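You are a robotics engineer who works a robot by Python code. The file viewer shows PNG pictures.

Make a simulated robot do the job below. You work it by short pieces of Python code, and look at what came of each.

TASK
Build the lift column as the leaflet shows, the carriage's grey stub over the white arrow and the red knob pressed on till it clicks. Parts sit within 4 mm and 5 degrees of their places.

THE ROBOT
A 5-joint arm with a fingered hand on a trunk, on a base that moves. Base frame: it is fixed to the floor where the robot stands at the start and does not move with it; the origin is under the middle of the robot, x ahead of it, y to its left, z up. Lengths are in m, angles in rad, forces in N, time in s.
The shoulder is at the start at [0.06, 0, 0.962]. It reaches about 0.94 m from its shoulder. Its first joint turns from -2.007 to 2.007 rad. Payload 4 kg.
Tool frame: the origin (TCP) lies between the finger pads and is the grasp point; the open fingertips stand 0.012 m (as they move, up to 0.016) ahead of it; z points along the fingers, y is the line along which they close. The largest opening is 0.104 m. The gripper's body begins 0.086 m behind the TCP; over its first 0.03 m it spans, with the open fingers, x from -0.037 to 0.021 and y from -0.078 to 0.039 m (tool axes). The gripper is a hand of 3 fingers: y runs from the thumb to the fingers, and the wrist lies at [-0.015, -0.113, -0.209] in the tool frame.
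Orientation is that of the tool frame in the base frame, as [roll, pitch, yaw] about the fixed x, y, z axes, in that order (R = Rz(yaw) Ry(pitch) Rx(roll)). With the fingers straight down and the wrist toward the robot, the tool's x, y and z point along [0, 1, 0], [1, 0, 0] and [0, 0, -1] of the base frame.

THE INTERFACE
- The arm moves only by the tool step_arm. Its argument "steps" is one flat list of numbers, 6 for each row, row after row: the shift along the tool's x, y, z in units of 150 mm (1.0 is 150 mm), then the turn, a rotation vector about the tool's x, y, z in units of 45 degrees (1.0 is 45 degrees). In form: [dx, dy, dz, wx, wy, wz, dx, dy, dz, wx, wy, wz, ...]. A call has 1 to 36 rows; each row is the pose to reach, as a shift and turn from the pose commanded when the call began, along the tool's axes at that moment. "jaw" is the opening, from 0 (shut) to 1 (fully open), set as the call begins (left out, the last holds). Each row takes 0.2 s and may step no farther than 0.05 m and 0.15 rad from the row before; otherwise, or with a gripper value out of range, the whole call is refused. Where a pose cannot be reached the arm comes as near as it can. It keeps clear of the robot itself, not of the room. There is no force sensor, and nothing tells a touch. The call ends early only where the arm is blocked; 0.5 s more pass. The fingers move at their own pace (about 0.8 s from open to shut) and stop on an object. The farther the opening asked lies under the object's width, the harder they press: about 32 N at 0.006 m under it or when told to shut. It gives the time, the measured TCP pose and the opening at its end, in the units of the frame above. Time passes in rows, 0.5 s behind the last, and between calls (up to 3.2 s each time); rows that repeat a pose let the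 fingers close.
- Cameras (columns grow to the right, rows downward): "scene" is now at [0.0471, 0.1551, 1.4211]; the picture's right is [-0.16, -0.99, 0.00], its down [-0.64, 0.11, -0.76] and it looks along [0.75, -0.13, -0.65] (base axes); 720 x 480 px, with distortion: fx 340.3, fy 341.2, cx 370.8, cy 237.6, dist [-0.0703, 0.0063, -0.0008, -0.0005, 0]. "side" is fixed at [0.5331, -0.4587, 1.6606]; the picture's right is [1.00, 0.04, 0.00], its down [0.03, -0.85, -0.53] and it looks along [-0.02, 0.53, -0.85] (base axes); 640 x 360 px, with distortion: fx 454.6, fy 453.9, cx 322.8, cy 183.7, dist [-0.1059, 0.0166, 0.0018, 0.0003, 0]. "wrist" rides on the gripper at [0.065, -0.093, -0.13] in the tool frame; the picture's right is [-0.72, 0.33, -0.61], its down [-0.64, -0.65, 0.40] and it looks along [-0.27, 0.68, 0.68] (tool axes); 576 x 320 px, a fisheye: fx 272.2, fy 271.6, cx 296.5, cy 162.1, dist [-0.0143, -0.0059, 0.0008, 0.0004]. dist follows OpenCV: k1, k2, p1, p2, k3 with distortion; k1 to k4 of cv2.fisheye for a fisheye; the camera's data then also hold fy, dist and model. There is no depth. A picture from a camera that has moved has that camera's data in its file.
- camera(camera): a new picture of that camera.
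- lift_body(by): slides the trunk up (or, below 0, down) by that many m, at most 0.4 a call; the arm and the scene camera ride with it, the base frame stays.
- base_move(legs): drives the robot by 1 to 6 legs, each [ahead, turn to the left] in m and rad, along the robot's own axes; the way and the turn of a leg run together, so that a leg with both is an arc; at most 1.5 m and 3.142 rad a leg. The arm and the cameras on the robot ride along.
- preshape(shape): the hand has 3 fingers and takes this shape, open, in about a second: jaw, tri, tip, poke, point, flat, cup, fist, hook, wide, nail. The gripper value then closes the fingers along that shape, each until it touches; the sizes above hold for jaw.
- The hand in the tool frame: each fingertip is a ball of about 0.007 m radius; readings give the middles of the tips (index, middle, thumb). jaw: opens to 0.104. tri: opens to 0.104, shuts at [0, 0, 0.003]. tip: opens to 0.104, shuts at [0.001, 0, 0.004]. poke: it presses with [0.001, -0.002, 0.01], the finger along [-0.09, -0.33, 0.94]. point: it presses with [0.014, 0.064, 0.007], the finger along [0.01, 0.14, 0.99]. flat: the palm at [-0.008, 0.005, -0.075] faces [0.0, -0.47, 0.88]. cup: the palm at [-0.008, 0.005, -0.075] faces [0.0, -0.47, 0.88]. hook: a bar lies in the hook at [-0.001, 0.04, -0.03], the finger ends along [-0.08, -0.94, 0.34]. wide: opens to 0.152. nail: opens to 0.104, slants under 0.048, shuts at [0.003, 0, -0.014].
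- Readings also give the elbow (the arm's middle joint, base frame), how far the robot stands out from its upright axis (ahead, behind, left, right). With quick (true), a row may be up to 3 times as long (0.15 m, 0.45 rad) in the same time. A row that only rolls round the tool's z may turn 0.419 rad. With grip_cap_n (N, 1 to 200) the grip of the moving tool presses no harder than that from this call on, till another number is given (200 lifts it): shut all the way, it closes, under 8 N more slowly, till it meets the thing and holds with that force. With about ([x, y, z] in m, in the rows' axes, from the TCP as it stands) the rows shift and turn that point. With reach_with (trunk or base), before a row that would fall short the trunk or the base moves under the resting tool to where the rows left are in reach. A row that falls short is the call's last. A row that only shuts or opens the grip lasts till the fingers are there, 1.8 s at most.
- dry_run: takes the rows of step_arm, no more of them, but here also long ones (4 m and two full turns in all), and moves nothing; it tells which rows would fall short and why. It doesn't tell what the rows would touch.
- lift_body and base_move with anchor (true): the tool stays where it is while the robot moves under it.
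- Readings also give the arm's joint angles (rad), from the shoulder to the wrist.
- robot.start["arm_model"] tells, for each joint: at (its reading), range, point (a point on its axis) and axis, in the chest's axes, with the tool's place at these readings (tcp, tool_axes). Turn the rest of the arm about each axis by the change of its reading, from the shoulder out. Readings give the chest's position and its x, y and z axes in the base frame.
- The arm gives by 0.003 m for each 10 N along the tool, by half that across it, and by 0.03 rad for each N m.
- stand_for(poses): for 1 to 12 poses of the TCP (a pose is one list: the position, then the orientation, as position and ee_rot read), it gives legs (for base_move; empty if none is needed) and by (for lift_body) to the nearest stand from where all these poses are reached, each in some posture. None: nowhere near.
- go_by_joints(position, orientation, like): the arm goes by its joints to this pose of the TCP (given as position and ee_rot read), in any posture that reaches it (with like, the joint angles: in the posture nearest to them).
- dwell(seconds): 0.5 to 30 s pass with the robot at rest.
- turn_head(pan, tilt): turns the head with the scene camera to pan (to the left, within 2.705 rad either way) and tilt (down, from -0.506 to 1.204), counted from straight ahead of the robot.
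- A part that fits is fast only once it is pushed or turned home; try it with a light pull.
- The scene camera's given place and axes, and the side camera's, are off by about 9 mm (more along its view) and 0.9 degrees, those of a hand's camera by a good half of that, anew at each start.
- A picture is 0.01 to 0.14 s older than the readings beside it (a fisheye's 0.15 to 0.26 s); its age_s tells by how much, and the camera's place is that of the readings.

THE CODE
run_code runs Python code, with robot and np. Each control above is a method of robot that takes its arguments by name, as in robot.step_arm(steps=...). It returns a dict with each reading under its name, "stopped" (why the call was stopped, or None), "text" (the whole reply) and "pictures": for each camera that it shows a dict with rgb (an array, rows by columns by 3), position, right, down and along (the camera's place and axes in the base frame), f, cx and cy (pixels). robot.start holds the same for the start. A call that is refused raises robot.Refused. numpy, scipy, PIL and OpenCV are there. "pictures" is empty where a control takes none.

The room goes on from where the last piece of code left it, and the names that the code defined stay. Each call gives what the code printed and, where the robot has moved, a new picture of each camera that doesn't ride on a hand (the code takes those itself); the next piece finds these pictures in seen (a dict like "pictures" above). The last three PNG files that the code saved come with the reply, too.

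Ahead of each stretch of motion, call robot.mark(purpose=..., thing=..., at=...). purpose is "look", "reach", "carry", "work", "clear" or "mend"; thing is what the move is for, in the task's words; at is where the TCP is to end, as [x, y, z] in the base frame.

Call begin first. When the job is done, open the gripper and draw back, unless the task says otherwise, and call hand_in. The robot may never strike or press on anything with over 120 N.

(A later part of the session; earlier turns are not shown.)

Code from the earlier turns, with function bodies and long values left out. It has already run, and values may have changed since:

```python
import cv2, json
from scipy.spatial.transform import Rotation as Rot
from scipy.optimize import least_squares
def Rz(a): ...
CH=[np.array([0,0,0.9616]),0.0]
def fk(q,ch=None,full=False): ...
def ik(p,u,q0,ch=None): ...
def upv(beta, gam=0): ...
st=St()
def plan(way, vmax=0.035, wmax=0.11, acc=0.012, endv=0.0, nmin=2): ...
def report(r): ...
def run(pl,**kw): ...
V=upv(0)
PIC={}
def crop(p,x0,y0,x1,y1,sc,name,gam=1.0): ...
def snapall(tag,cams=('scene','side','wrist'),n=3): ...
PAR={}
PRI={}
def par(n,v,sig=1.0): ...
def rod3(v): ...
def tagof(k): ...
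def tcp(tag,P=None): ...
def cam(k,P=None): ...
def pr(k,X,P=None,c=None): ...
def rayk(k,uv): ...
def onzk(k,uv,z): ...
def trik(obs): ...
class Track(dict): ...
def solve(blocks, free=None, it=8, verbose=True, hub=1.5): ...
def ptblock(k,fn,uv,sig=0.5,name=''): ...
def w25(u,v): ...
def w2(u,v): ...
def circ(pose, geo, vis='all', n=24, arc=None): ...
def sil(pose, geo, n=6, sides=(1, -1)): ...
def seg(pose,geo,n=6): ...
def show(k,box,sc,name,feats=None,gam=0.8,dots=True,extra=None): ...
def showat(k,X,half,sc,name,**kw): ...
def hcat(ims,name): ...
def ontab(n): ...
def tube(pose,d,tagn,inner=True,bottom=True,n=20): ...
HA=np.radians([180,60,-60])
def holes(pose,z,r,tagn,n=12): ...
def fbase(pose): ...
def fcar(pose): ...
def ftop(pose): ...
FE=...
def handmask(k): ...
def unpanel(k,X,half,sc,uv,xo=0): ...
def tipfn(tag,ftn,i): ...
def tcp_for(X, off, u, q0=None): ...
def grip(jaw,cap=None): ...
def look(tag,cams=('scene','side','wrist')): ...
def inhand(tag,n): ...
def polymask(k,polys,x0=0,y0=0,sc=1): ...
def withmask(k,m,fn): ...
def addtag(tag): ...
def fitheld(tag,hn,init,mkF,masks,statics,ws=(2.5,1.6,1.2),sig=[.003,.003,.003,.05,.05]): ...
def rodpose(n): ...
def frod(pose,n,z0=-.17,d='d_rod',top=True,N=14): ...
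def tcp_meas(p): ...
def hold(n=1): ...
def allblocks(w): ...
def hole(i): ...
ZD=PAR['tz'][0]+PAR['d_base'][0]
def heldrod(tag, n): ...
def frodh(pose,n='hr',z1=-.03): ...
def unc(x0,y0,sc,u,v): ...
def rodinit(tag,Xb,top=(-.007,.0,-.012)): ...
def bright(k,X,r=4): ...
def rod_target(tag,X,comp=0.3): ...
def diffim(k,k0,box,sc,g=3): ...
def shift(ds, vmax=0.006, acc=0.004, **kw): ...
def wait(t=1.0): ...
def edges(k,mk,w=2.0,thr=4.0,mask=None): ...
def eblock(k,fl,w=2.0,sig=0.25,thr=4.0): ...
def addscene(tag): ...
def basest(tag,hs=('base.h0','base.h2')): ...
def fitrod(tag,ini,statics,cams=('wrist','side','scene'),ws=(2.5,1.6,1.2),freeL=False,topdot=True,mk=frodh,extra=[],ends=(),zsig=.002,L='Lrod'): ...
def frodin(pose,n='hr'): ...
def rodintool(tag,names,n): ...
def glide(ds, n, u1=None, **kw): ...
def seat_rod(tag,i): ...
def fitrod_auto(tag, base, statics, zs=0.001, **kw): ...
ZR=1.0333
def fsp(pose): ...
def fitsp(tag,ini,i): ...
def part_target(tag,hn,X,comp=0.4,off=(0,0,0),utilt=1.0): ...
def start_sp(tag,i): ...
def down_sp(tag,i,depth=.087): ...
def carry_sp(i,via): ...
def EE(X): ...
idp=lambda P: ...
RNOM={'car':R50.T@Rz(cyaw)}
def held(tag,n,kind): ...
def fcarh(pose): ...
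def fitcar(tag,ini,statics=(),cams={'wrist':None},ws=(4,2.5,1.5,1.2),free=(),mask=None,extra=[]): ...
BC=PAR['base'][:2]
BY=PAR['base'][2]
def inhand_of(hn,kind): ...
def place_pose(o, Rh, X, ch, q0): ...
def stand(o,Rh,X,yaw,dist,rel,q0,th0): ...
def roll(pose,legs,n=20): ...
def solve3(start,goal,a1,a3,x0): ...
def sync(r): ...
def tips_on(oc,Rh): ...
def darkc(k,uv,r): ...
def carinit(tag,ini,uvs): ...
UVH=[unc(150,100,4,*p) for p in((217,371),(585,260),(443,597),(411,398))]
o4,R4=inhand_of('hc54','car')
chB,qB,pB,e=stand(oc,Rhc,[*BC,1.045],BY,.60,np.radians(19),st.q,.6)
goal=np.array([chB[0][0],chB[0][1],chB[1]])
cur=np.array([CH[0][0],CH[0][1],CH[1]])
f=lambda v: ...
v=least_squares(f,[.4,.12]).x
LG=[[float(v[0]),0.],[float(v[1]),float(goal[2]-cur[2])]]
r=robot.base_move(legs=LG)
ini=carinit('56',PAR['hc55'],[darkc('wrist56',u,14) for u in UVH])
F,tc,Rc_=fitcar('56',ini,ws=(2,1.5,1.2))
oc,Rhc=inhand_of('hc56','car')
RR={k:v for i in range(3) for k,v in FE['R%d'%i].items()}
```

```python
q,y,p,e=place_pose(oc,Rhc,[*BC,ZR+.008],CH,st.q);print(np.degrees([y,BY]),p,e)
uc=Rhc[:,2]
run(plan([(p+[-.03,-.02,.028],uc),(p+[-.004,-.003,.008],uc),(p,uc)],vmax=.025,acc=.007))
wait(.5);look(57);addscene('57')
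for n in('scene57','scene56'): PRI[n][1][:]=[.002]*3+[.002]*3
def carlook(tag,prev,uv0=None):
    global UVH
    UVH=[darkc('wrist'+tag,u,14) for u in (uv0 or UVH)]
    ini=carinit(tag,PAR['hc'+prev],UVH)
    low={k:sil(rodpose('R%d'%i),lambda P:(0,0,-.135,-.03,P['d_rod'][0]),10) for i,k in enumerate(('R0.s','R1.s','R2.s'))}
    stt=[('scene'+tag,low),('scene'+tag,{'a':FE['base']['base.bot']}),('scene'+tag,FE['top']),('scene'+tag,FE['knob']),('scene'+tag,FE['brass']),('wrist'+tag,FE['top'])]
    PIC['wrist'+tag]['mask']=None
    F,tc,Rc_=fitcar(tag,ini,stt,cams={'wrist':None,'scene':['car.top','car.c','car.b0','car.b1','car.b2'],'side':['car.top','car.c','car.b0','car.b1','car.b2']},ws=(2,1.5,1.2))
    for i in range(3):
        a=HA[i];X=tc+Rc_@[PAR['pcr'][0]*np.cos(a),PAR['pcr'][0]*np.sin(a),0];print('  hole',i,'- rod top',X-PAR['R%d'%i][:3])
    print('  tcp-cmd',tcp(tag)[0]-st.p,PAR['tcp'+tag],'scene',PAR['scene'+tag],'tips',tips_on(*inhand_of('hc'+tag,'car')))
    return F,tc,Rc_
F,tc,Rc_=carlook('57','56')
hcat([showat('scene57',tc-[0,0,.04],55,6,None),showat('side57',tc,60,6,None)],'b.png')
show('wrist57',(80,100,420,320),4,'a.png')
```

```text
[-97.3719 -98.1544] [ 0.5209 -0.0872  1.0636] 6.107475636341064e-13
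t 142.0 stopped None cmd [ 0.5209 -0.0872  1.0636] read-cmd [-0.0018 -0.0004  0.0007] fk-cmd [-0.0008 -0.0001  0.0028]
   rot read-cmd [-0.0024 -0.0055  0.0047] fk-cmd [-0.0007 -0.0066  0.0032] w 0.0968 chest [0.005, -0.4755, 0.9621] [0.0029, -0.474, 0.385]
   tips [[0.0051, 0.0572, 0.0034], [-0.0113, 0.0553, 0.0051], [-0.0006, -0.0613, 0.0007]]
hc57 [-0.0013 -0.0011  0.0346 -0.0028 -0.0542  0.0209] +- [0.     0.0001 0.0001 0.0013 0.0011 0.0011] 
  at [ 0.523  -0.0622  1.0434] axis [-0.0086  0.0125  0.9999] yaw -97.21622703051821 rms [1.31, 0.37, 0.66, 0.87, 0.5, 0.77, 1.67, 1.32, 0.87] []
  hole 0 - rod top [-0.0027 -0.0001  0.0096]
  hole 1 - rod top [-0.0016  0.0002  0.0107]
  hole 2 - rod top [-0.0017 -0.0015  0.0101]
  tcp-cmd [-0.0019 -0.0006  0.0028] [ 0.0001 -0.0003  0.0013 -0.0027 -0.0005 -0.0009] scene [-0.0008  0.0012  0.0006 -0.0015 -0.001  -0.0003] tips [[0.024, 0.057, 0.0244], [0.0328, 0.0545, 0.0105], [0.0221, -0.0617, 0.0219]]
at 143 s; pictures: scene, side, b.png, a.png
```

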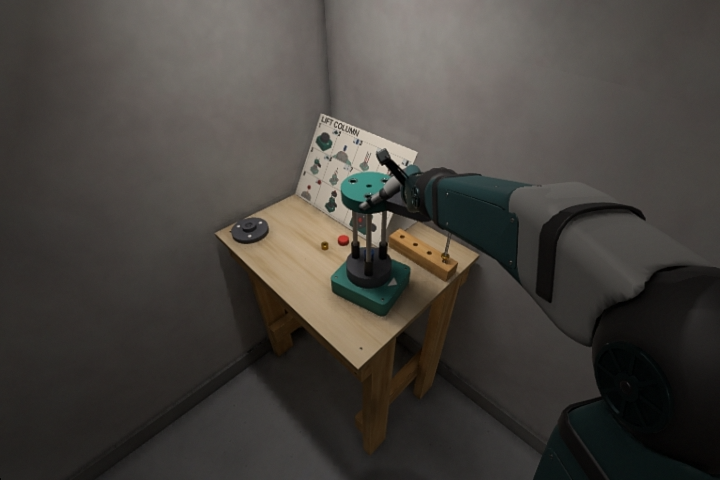

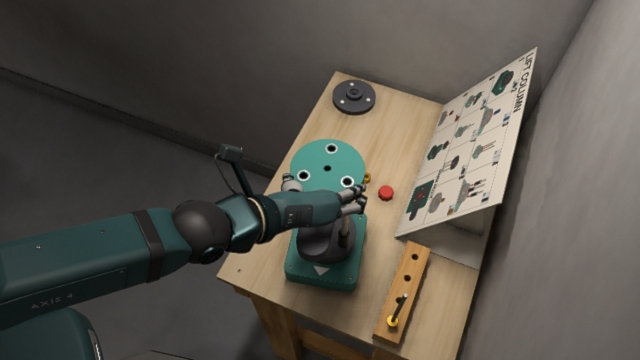

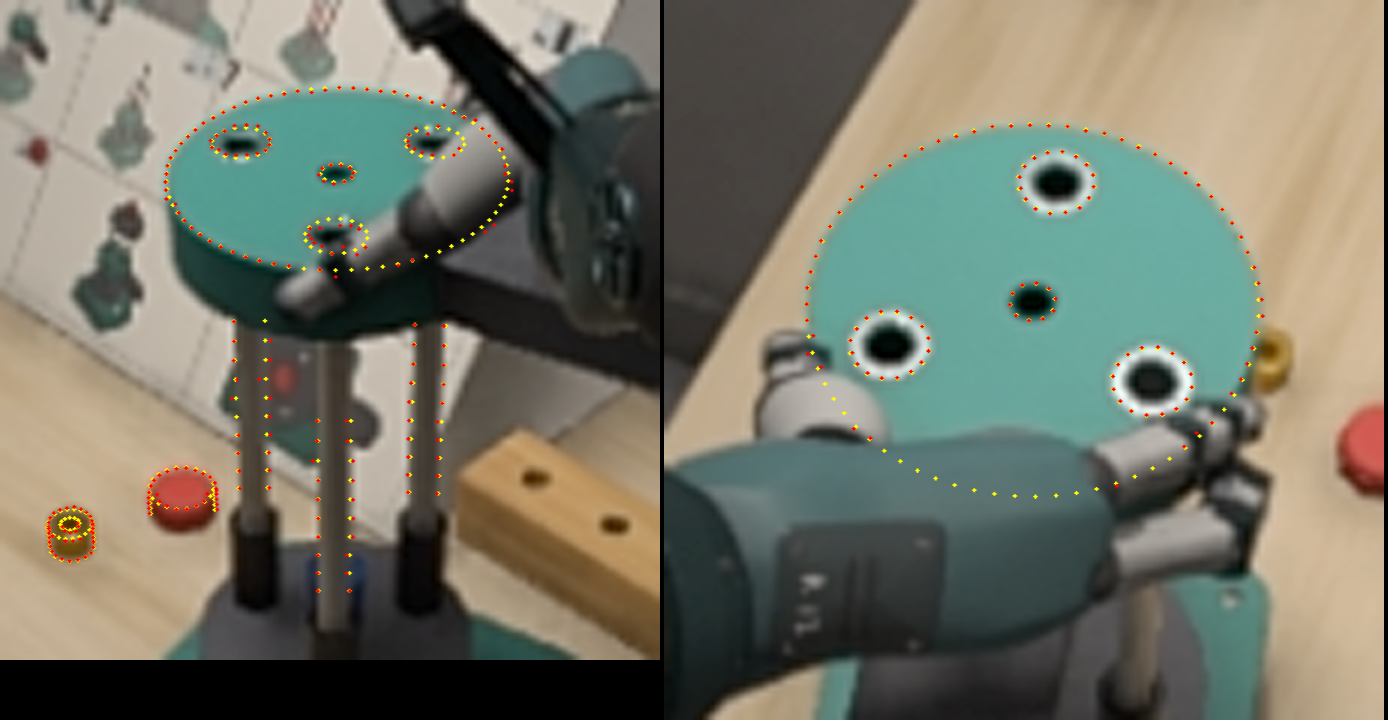

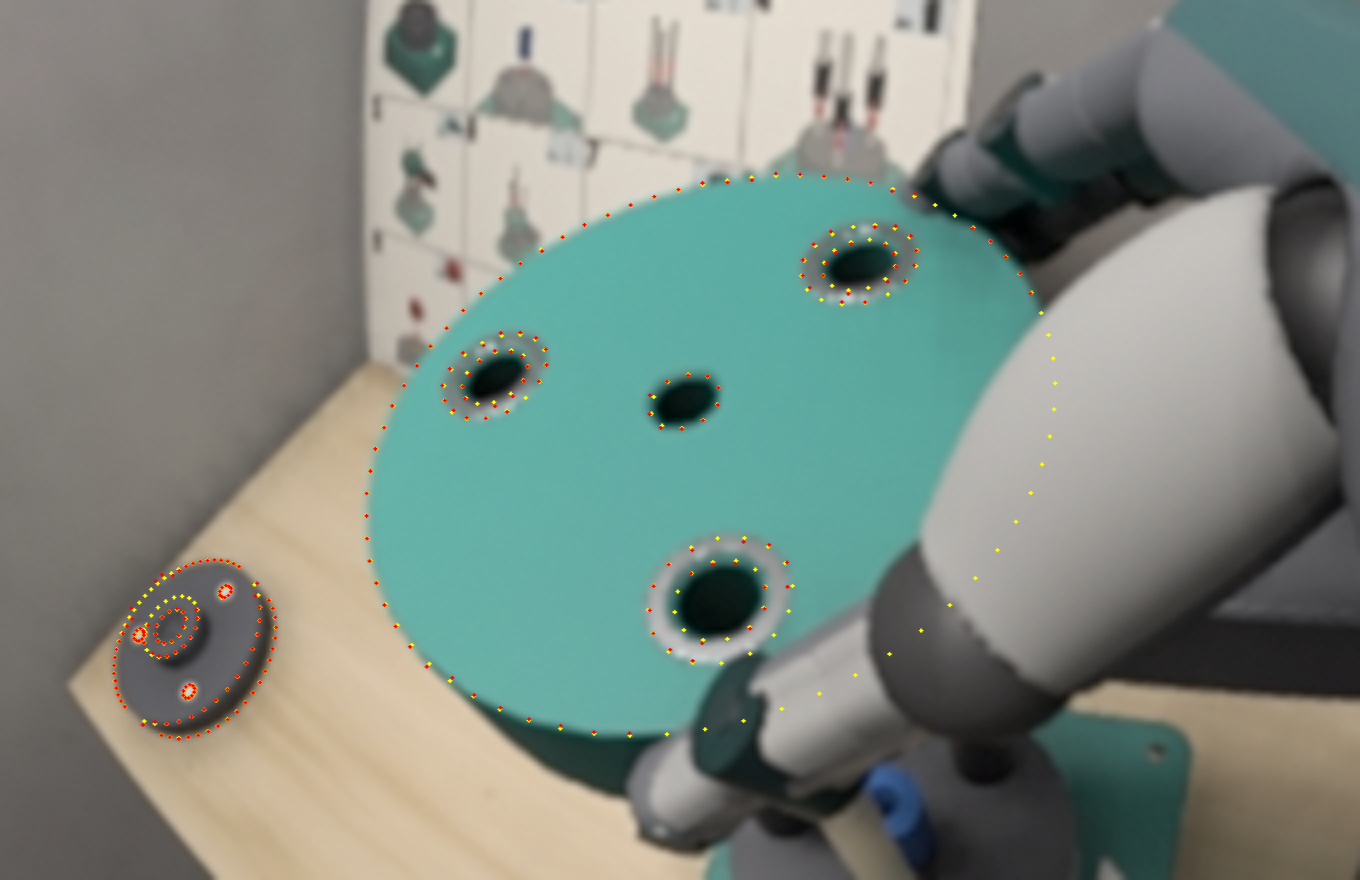

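```python
low=lambda z0,z1:{'R%d.s'%i:sil(rodpose('R%d'%i),lambda P:(0,0,z0,z1,P['d_rod'][0]),12) for i in range(3)}
Bq=eblock('side49',low(-.135,-.005),1.3)+eblock('scene50',{k:v for k,v in low(-.135,-.005).items() if k!='R0.s'},1.3)+eblock('scene56',low(-.135,-.04),1.3)+eblock('scene57',low(-.135,-.035),1.3)+eblock('scene48',low(-.135,-.07),1.3)
for k in('scene56','scene57'): Bq+=eblock(k,{'a':FE['base']['base.bot']},1.3)+eblock(k,FE['top'],1.3)+eblock(k,FE['brass'],1.3)
Bq+=[ptblock('side49',(lambda P,i=i:P['R%d'%i][:3]),bright('side49',PAR['R%d'%i][:3]),.3) for i in range(3)]
Bq+=[('foot%d'%i,lambda P,i=i:((P['R%d'%i][:3]-rodpose('R%d'%i)(P)[1][:,2]*.2)[:2]-hole(i))/.0004) for i in range(3)]
SD=solve(Bq,free=['R0','R1','R2','scene56','scene57'],it=4,verbose=False)
for i in range(3): print(i,PAR['R%d'%i],PAR['R%d'%i][:2]-hole(i),SD['R%d'%i])
RC=np.mean([PAR['R%d'%i][:3] for i in range(3)],0);print(RC)
def held_target(tag,hn,kind,X,comp=.4,off=(0,0,0),tilt=(0,0)):
    v=PAR[hn];Rh=RNOM[kind]@rod3(v[3:6])
    t,R=tcp(tag);tm,Rm=tcp_meas(PIC['wrist'+tag]);pc,Rc=PIC['wrist'+tag]['cmd']
    ta=t-(1-comp)*(tm-pc);Ra=rod3(-(1-comp)*Rot.from_matrix(Rm@Rc.T).as_rotvec())@R
    o=Rc.T@(ta+Ra@(v[:3]+Rh@np.array(off))-pc);u=Rc.T@Ra@Rh@np.array([tilt[0],tilt[1],1.]);u/=np.linalg.norm(u)
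    p=tcp_for(X,o,u);M=fk(ik(p,u,st.q)[0])[1]@Rc.T@Ra@Rh
    print('target',p,'yaw',np.degrees(np.arctan2(M[1,0],M[0,0])),'axis',M[:,2]);return p,u
F,tc,Rc_=carlook('57','57')
p,u=held_target('57','hc57','car',RC+[0,0,.003],comp=.6,tilt=(-.008,0))
run(plan([(p,u)],vmax=.003,acc=.002))
wait(.5);look(58);addscene('58');PRI['scene58'][1][:]=.002;PAR['scene58'][:]=PAR['scene57']
F,tc,Rc_=carlook('58','57')
```

```text
0 [ 0.5307 -0.0219  1.033  -0.0007 -0.0021] [-0.     -0.0003] [0.0002 0.0004 0.0007 0.003  0.0021]
1 [ 0.5566 -0.0864  1.0332  0.0046  0.0008] [ 0.     -0.0004] [0.0002 0.0002 0.0007 0.0022 0.002 ]
2 [ 0.4882 -0.0768  1.0335  0.0025  0.0003] [ 0.0003 -0.0006] [0.0002 0.0002 0.0007 0.0021 0.002 ]
[ 0.5252 -0.0617  1.0332]
hc57 [-0.0013 -0.0011  0.0346 -0.0026 -0.0548  0.0201] +- [0.     0.0001 0.0001 0.0013 0.0011 0.0011] 
  at [ 0.523  -0.0621  1.0432] axis [-0.0087  0.0129  0.9999] yaw -97.26105152409752 rms [1.21, 0.36, 0.65, 0.84, 0.49, 0.77, 1.69, 1.31, 0.86] []
  hole 0 - rod top [-0.0026 -0.0005  0.0097]
  hole 1 - rod top [-0.0017  0.0001  0.0106]
  hole 2 - rod top [-0.0021 -0.0008  0.0096]
  tcp-cmd [-0.0019 -0.0005  0.0026] [ 0.0001 -0.0002  0.001  -0.0025 -0.0006 -0.001 ] scene [-0.0003  0.0014 -0.0002 -0.0013 -0.0011 -0.    ] tips [[0.0239, 0.057, 0.0243], [0.0327, 0.0545, 0.0105], [0.0222, -0.0616, 0.0219]]
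target [ 0.5221 -0.0873  1.0567] yaw -98.07853092970738 axis [-0.0011 -0.0079  1.    ]
t 143.6 stopped None cmd [ 0.5221 -0.0873  1.0567] read-cmd [-0.0009  0.0008  0.0015] fk-cmd [-0.0009  0.0007  0.0017]
   rot read-cmd [-0.0045 -0.0008  0.0049] fk-cmd [-0.0042 -0.0013  0.0043] w 0.0968 chest [0.0051, -0.4754, 0.9621] [0.0029, -0.474, 0.385]
   tips [[0.0051, 0.0572, 0.0034], [-0.0113, 0.0553, 0.0051], [-0.0006, -0.0613, 0.0007]]
hc58 [-0.0013 -0.0011  0.0346 -0.0032 -0.055   0.0197] +- [0.     0.0001 0.0001 0.0012 0.0011 0.0011] 
  at [ 0.5246 -0.0609  1.036 ] axis [ 0.0009 -0.004   1.    ] yaw -97.988497875991 rms [1.09, 0.35, 0.67, 0.84, 0.48, 0.72, 1.58, 1.32, 1.08] []
  hole 0 - rod top [-0.0005  0.0007  0.0031]
  hole 1 - rod top [-0.0004  0.0009  0.0027]
  hole 2 - rod top [-0.0007  0.0009  0.0025]
  tcp-cmd [-0.0015  0.0005  0.0019] [-0.0003 -0.0004  0.0009 -0.0025 -0.0012 -0.0011] scene [-0.0009  0.0013 -0.0005 -0.0013 -0.0019 -0.    ] tips [[0.0239, 0.057, 0.0244], [0.0327, 0.0545, 0.0106], [0.0222, -0.0616, 0.0219]]
at 144 s; pictures: scene, side
```

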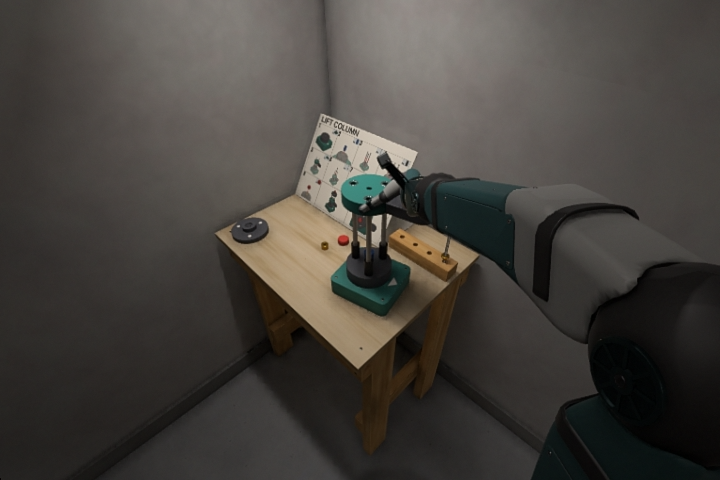

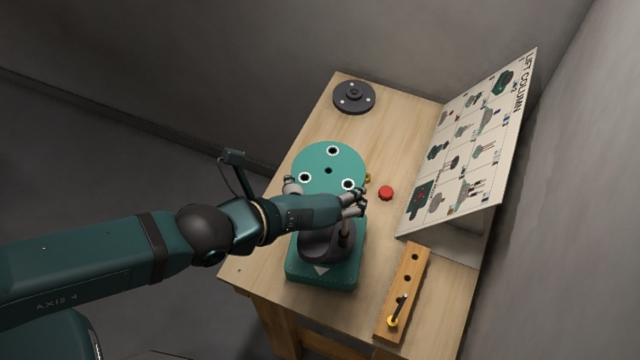

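```python
glide([(.0005,-.0005,-.0015),(.0005,-.0005,-.008)],5)
look(59);addscene('59');PRI['scene59'][1][:]=.002;PAR['scene59'][:]=PAR['scene58']
F,tc,Rc_=carlook('59','58')
hcat([showat('scene59',tc-[0,0,.04],55,6,None,feats={}),showat('side59',tc,60,6,None,feats={})],'b.png')
```

```text
t 145.3 stopped None cmd [ 0.5226 -0.0878  1.0487] read-cmd [-0.0015  0.0009  0.0004] fk-cmd [-0.0015  0.0012  0.0011]
   rot read-cmd [-0.0011  0.0004  0.0014] fk-cmd [-0.0006  0.0012  0.003 ] w 0.0968 chest [0.0051, -0.4754, 0.9621] [0.0029, -0.474, 0.385]
   tips [[0.0051, 0.0572, 0.0034], [-0.0113, 0.0553, 0.0051], [-0.0006, -0.0613, 0.0007]]
hc59 [-0.0013 -0.0012  0.0345 -0.0014 -0.0559  0.0198] +- [0.     0.0001 0.0001 0.0012 0.0011 0.001 ] 
  at [ 0.5248 -0.0614  1.0284] axis [ 0.0015 -0.0077  1.    ] yaw -98.16242955664238 rms [1.17, 0.4, 0.64, 0.82, 0.49, 0.72, 1.7, 1.44, 0.96] []
  hole 0 - rod top [-0.0002  0.0002 -0.0043]
  hole 1 - rod top [-0.0003  0.0003 -0.005 ]
  hole 2 - rod top [-0.0006  0.0005 -0.0051]
  tcp-cmd [-0.0018  0.0004  0.002 ] [ 0.     -0.0006  0.0008 -0.0018 -0.0008 -0.0018] scene [-0.0001  0.001  -0.0005 -0.001  -0.0013  0.0003] tips [[0.0239, 0.0571, 0.0242], [0.0327, 0.0546, 0.0103], [0.0222, -0.0615, 0.0218]]
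at 145 s; pictures: scene, side, b.png
```

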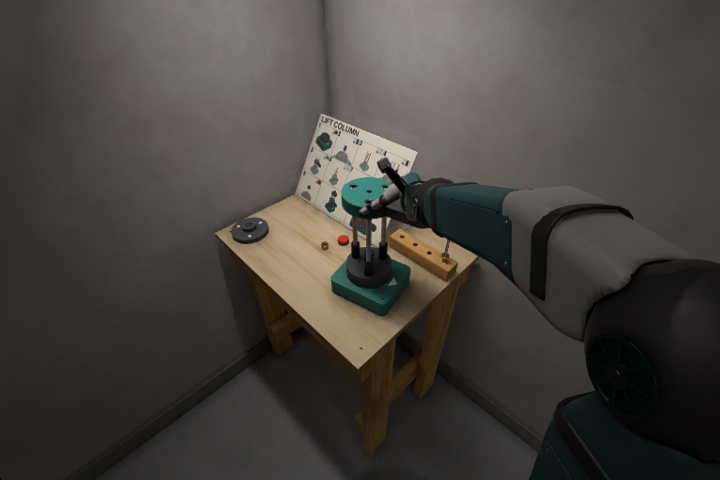

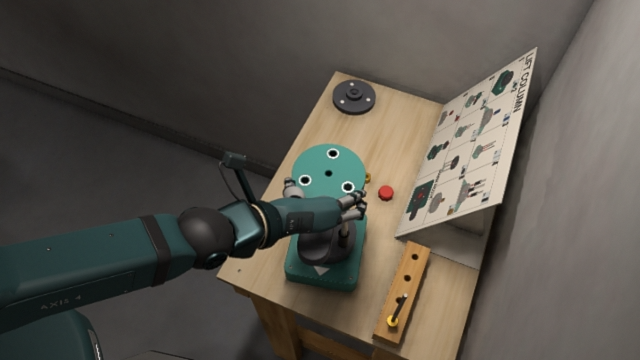

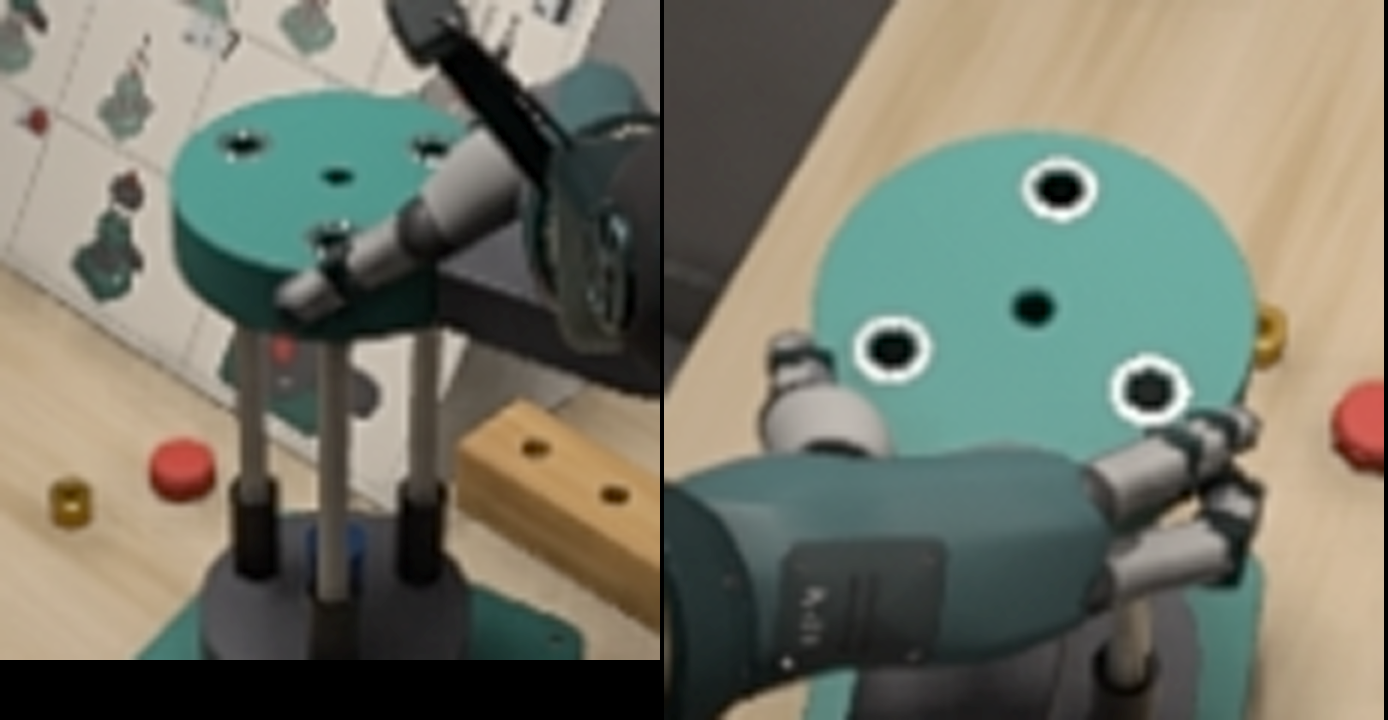

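```python
shift([(.0003,-.0003,-.058)],vmax=.014,acc=.005)
look(60);addscene('60')
show('wrist60',(80,60,420,320),4,'a.png',{})
hcat([showat('scene60',[*BC,.97],55,6,None,feats={}),showat('side60',[*BC,.98],60,6,None,feats={})],'b.png')
```

```text
t 147.0 stopped None cmd [ 0.5229 -0.0881  0.9907] read-cmd [-0.0007  0.0004 -0.0004] fk-cmd [-0.0003 -0.0004 -0.0001]
   rot read-cmd [-0.0004 -0.001   0.0005] fk-cmd [-0.002   0.0002  0.0007] w 0.0968 chest [0.0051, -0.4754, 0.9621] [0.0029, -0.474, 0.385]
   tips [[0.0051, 0.0572, 0.0034], [-0.0113, 0.0553, 0.0051], [-0.0006, -0.0613, 0.0007]]
at 147 s; pictures: scene, side, a.png, b.png
```

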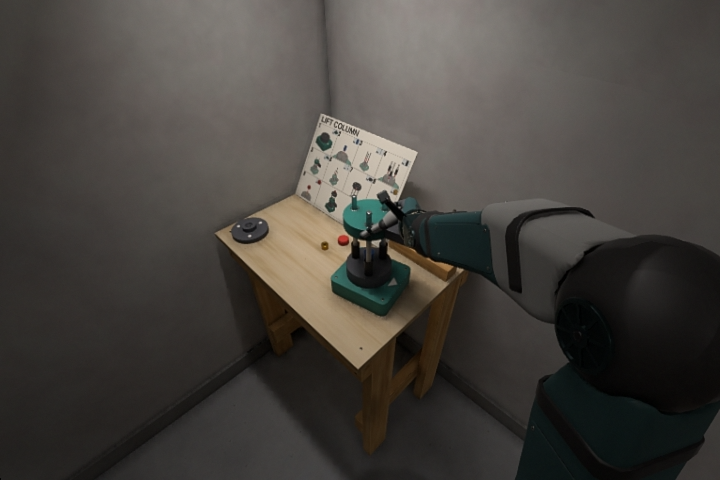

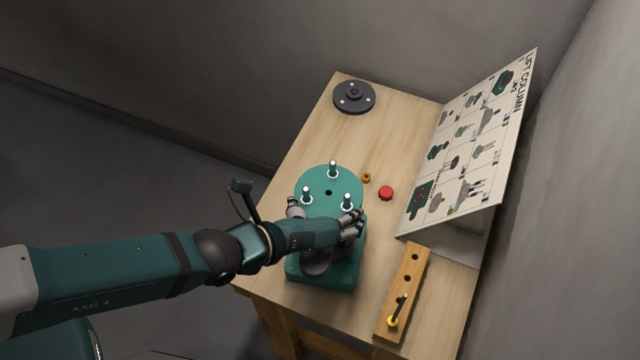

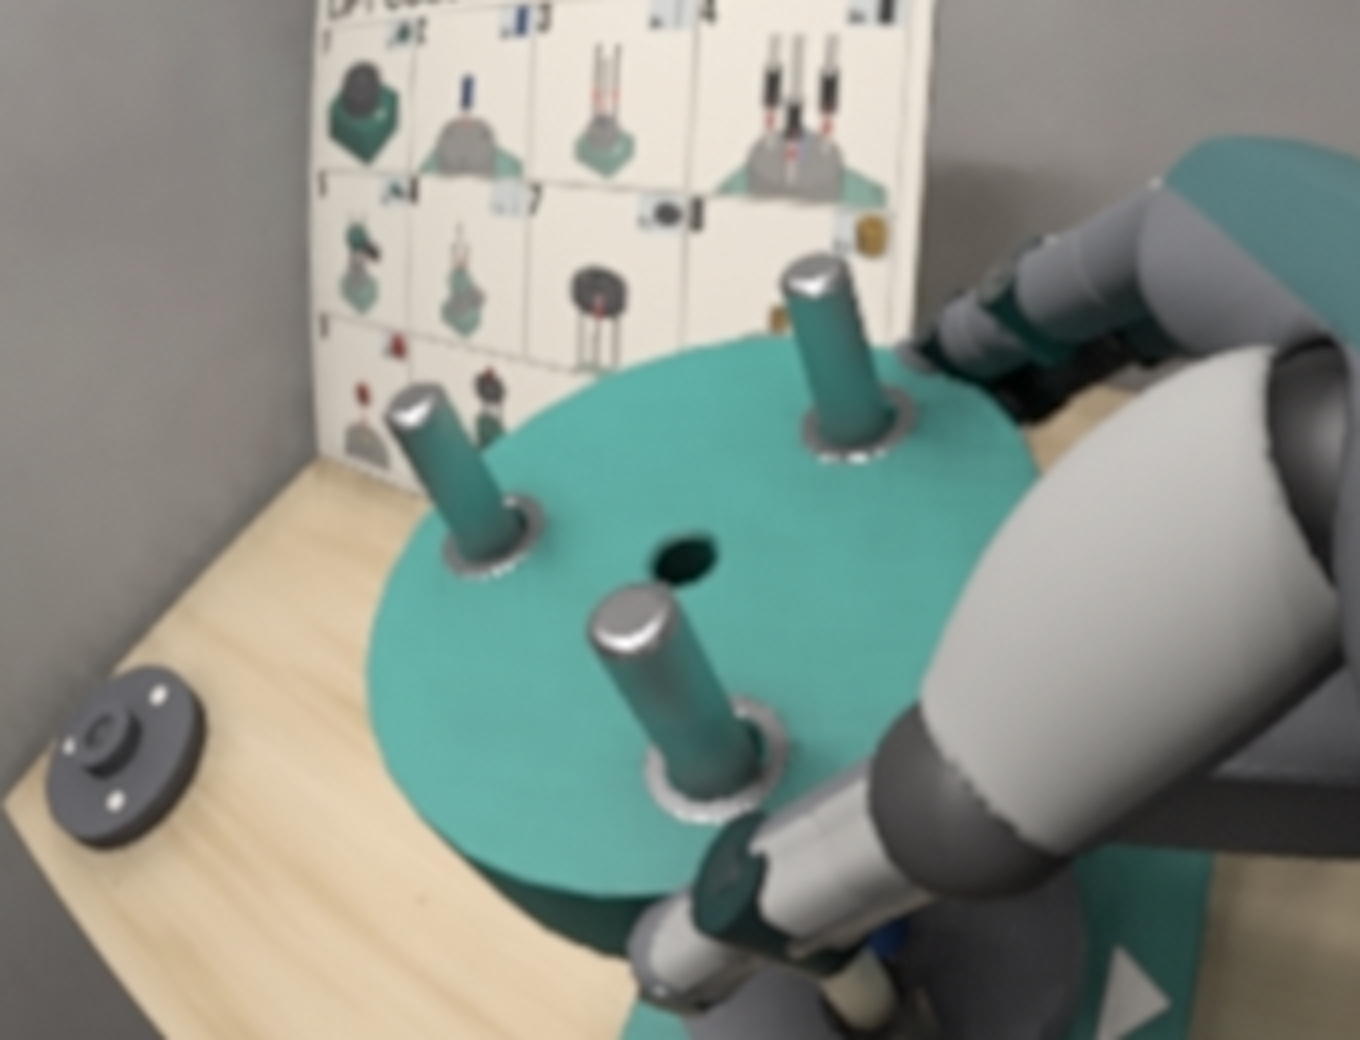

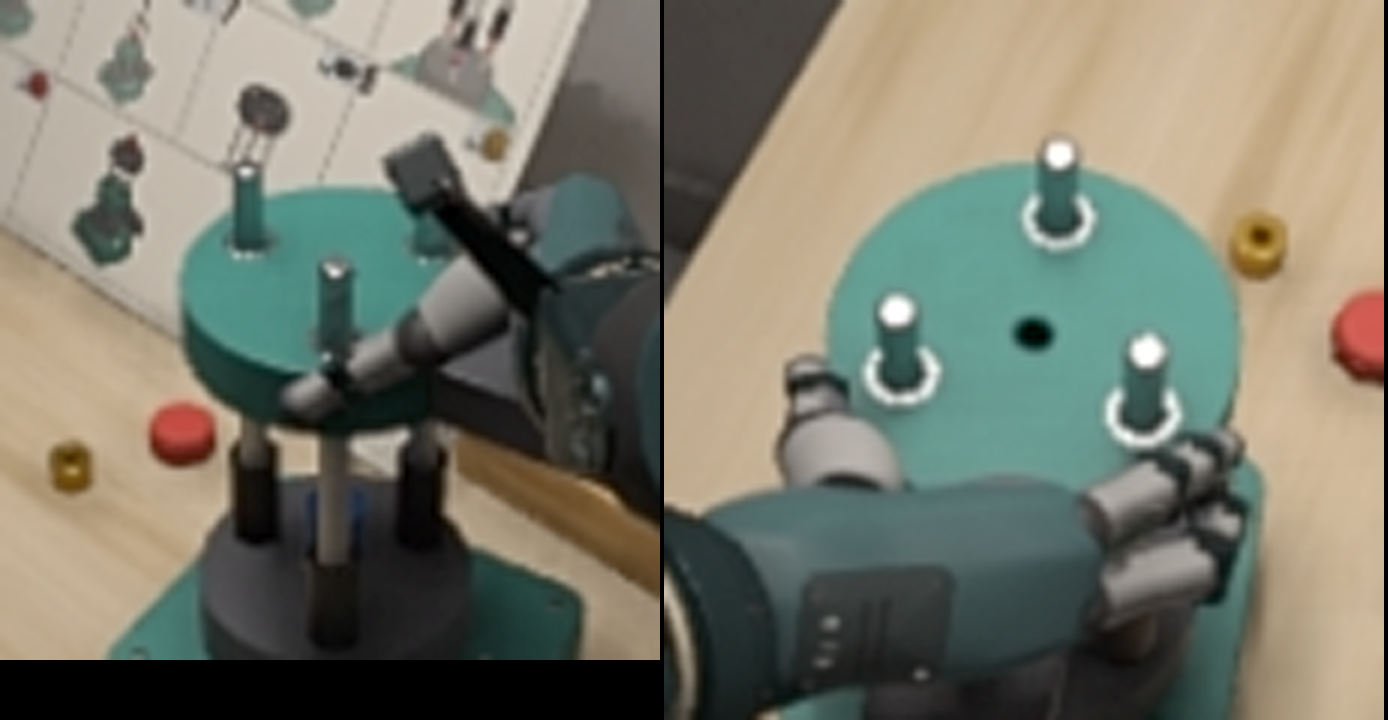

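```python
shift([(0,0,-.079)],vmax=.016,acc=.005)
wait(.5);look(61);addscene('61');PRI['scene61'][1][:]=.002;PAR['scene61'][:]=PAR['scene59']
par('car2',[*BC,.893,0,0,BY],[.003,.003,.005,.02,.02,.05])
carpose=lambda P:(P['car2'][:3],rod3([P['car2'][3],P['car2'][4],0])@Rz(P['car2'][5]))
FE['car2']=fcarh(carpose)
for w in(2,1.3):
    Bq=[b for k in('side61','scene61') for b in eblock(k,{a:FE['car2'][a] for a in('car.top','car.c','car.b0','car.b1','car.b2')},w)]+eblock('scene61',FE['top'],w)+eblock('scene61',{'a':FE['base']['base.bot']},w)
    SD=solve(Bq,free=['car2','scene61'],it=3,verbose=False)
print(PAR['car2'],SD['car2'],ZD+PAR['d_sp'][1])
hcat([showat('scene61',[*BC,.93],55,6,None),showat('side61',[*BC,.93],60,6,None)],'b.png')
```

```text
t 149.1 stopped None cmd [ 0.5229 -0.0881  0.9117] read-cmd [-0.0016  0.0008  0.0031] fk-cmd [-0.0001  0.0012  0.0034]
   rot read-cmd [-0.0011 -0.0041  0.0026] fk-cmd [ 0.0007 -0.0053  0.0032] w 0.0964 chest [0.005, -0.4755, 0.9622] [0.0029, -0.474, 0.385]
   tips [[0.0057, 0.0572, 0.0031], [-0.0107, 0.056, 0.0053], [-0.0006, -0.0613, 0.0007]]
[ 0.5253 -0.061   0.8937 -0.0048  0.0026 -1.7149] [0.0001 0.0002 0.0004 0.0031 0.0033 0.003 ] 0.8929883950918236
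at 150 s; pictures: scene, side, b.png
```

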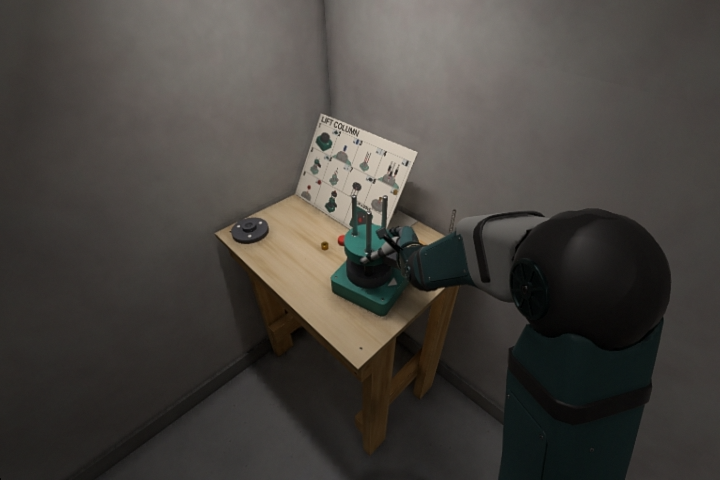

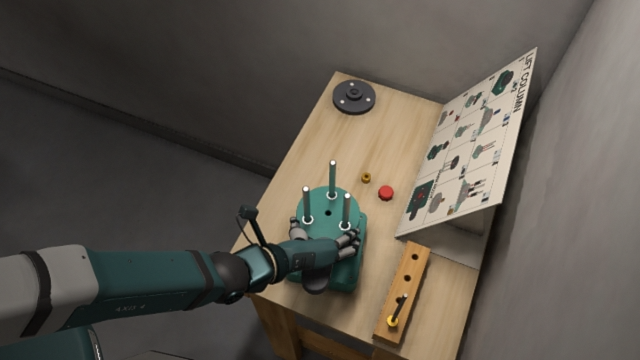

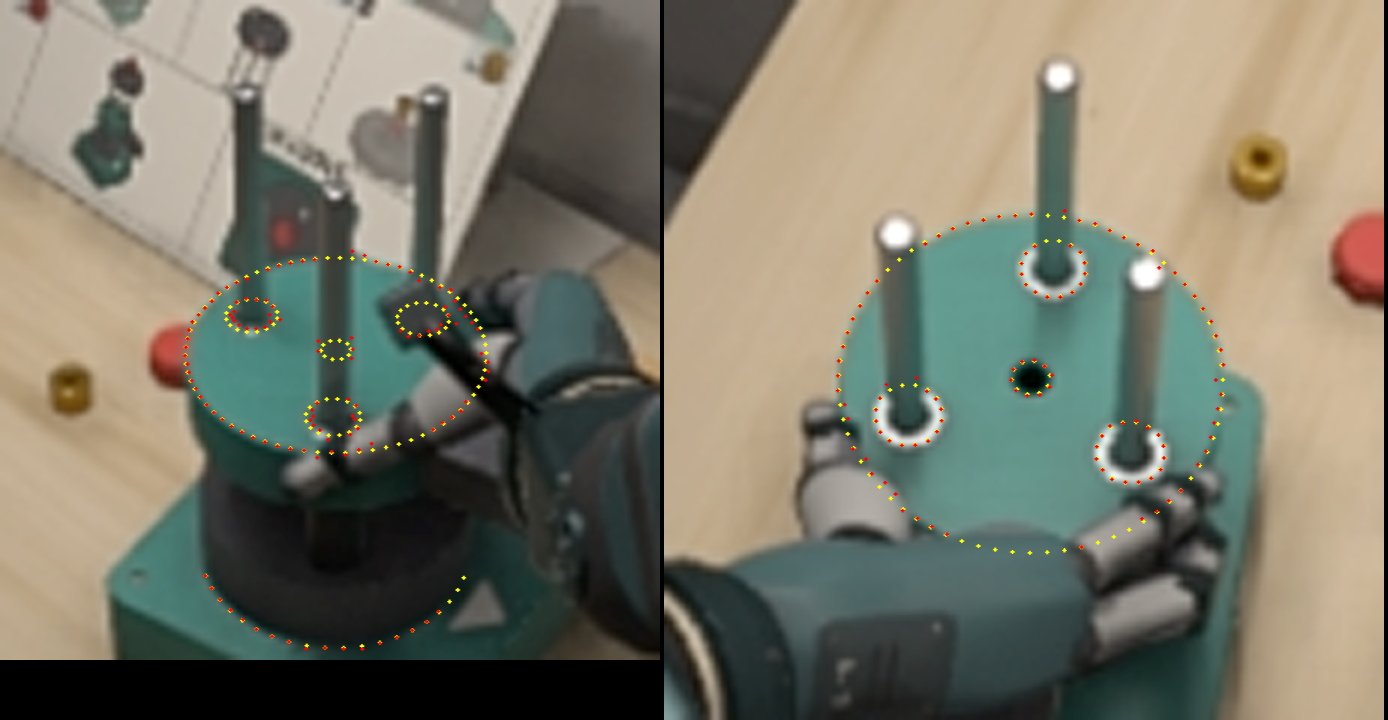

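```python
u=st.R.T@[0,0,1.];zt=st.R[:,2]
g=tcp_for([*PAR['scr'][:2],0.962],[.001,0,0],V);print(g,PAR['scr'])
robot.mark(purpose='clear',thing='carriage',at=list(st.p-zt*.07))
q,e=ik(st.p+[0,0,.002],u,st.q)
pl=[(q,)+fk(q)]*2+plan([(st.p-zt*.06,u),([.535,-.175,1.015],upv(np.radians(34))),([.61,-.22,1.035],upv(np.radians(8))),(g+[0,0,.048],V)],vmax=.035,wmax=.13)
robot.mark(purpose='reach',thing='lead screw',at=list(g))
run(pl,jaw=.88)
st.r=robot.preshape(shape='tip');report(st.r)
look(62);addscene('62')
t,R=tcp('62');ft=t+np.array(st.r['fingertips'])@R.T
show('wrist62',(0,0,576,320),2.5,'a.png',FE['scr'],extra=ft)
hcat([showat('scene62',[*BC,.93],60,6,None,feats={}),showat('side62',[*BC,.90],70,5,None,feats={})],'b.png')
```

```text
[ 0.6537 -0.2324  0.962 ] [ 0.6534 -0.2315  0.9742  0.0022 -0.0004]
t 153.2 stopped None cmd [ 0.6537 -0.2324  1.01  ] read-cmd [-0.0017  0.0014  0.0021] fk-cmd [0.0001 0.0005 0.0032]
   rot read-cmd [-0.0008  0.0025  0.0001] fk-cmd [ 0.0002 -0.0007  0.0008] w 0.1346 chest [0.0049, -0.4756, 0.9621] [0.0029, -0.474, 0.385]
   tips [[0.0061, 0.0724, -0.0069], [-0.0114, 0.0731, -0.0051], [-0.0006, -0.0754, -0.0071]]
t 154.1 stopped None cmd [ 0.6537 -0.2324  1.01  ] read-cmd [-0.0014  0.0016  0.0017] fk-cmd [-0.0001  0.0005  0.0011]
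   rot read-cmd [-0.0011  0.0002  0.0001] fk-cmd [ 0.0004  0.0025 -0.0008] w 0.0959 chest [0.005, -0.4755, 0.9621] [0.0029, -0.474, 0.385]
   tips [[0.0003, 0.0589, 0.0018], [-0.0093, -0.0033, -0.0446], [0.0009, -0.0608, 0.0005]]
at 154 s; pictures: scene, side, a.png, b.png
```

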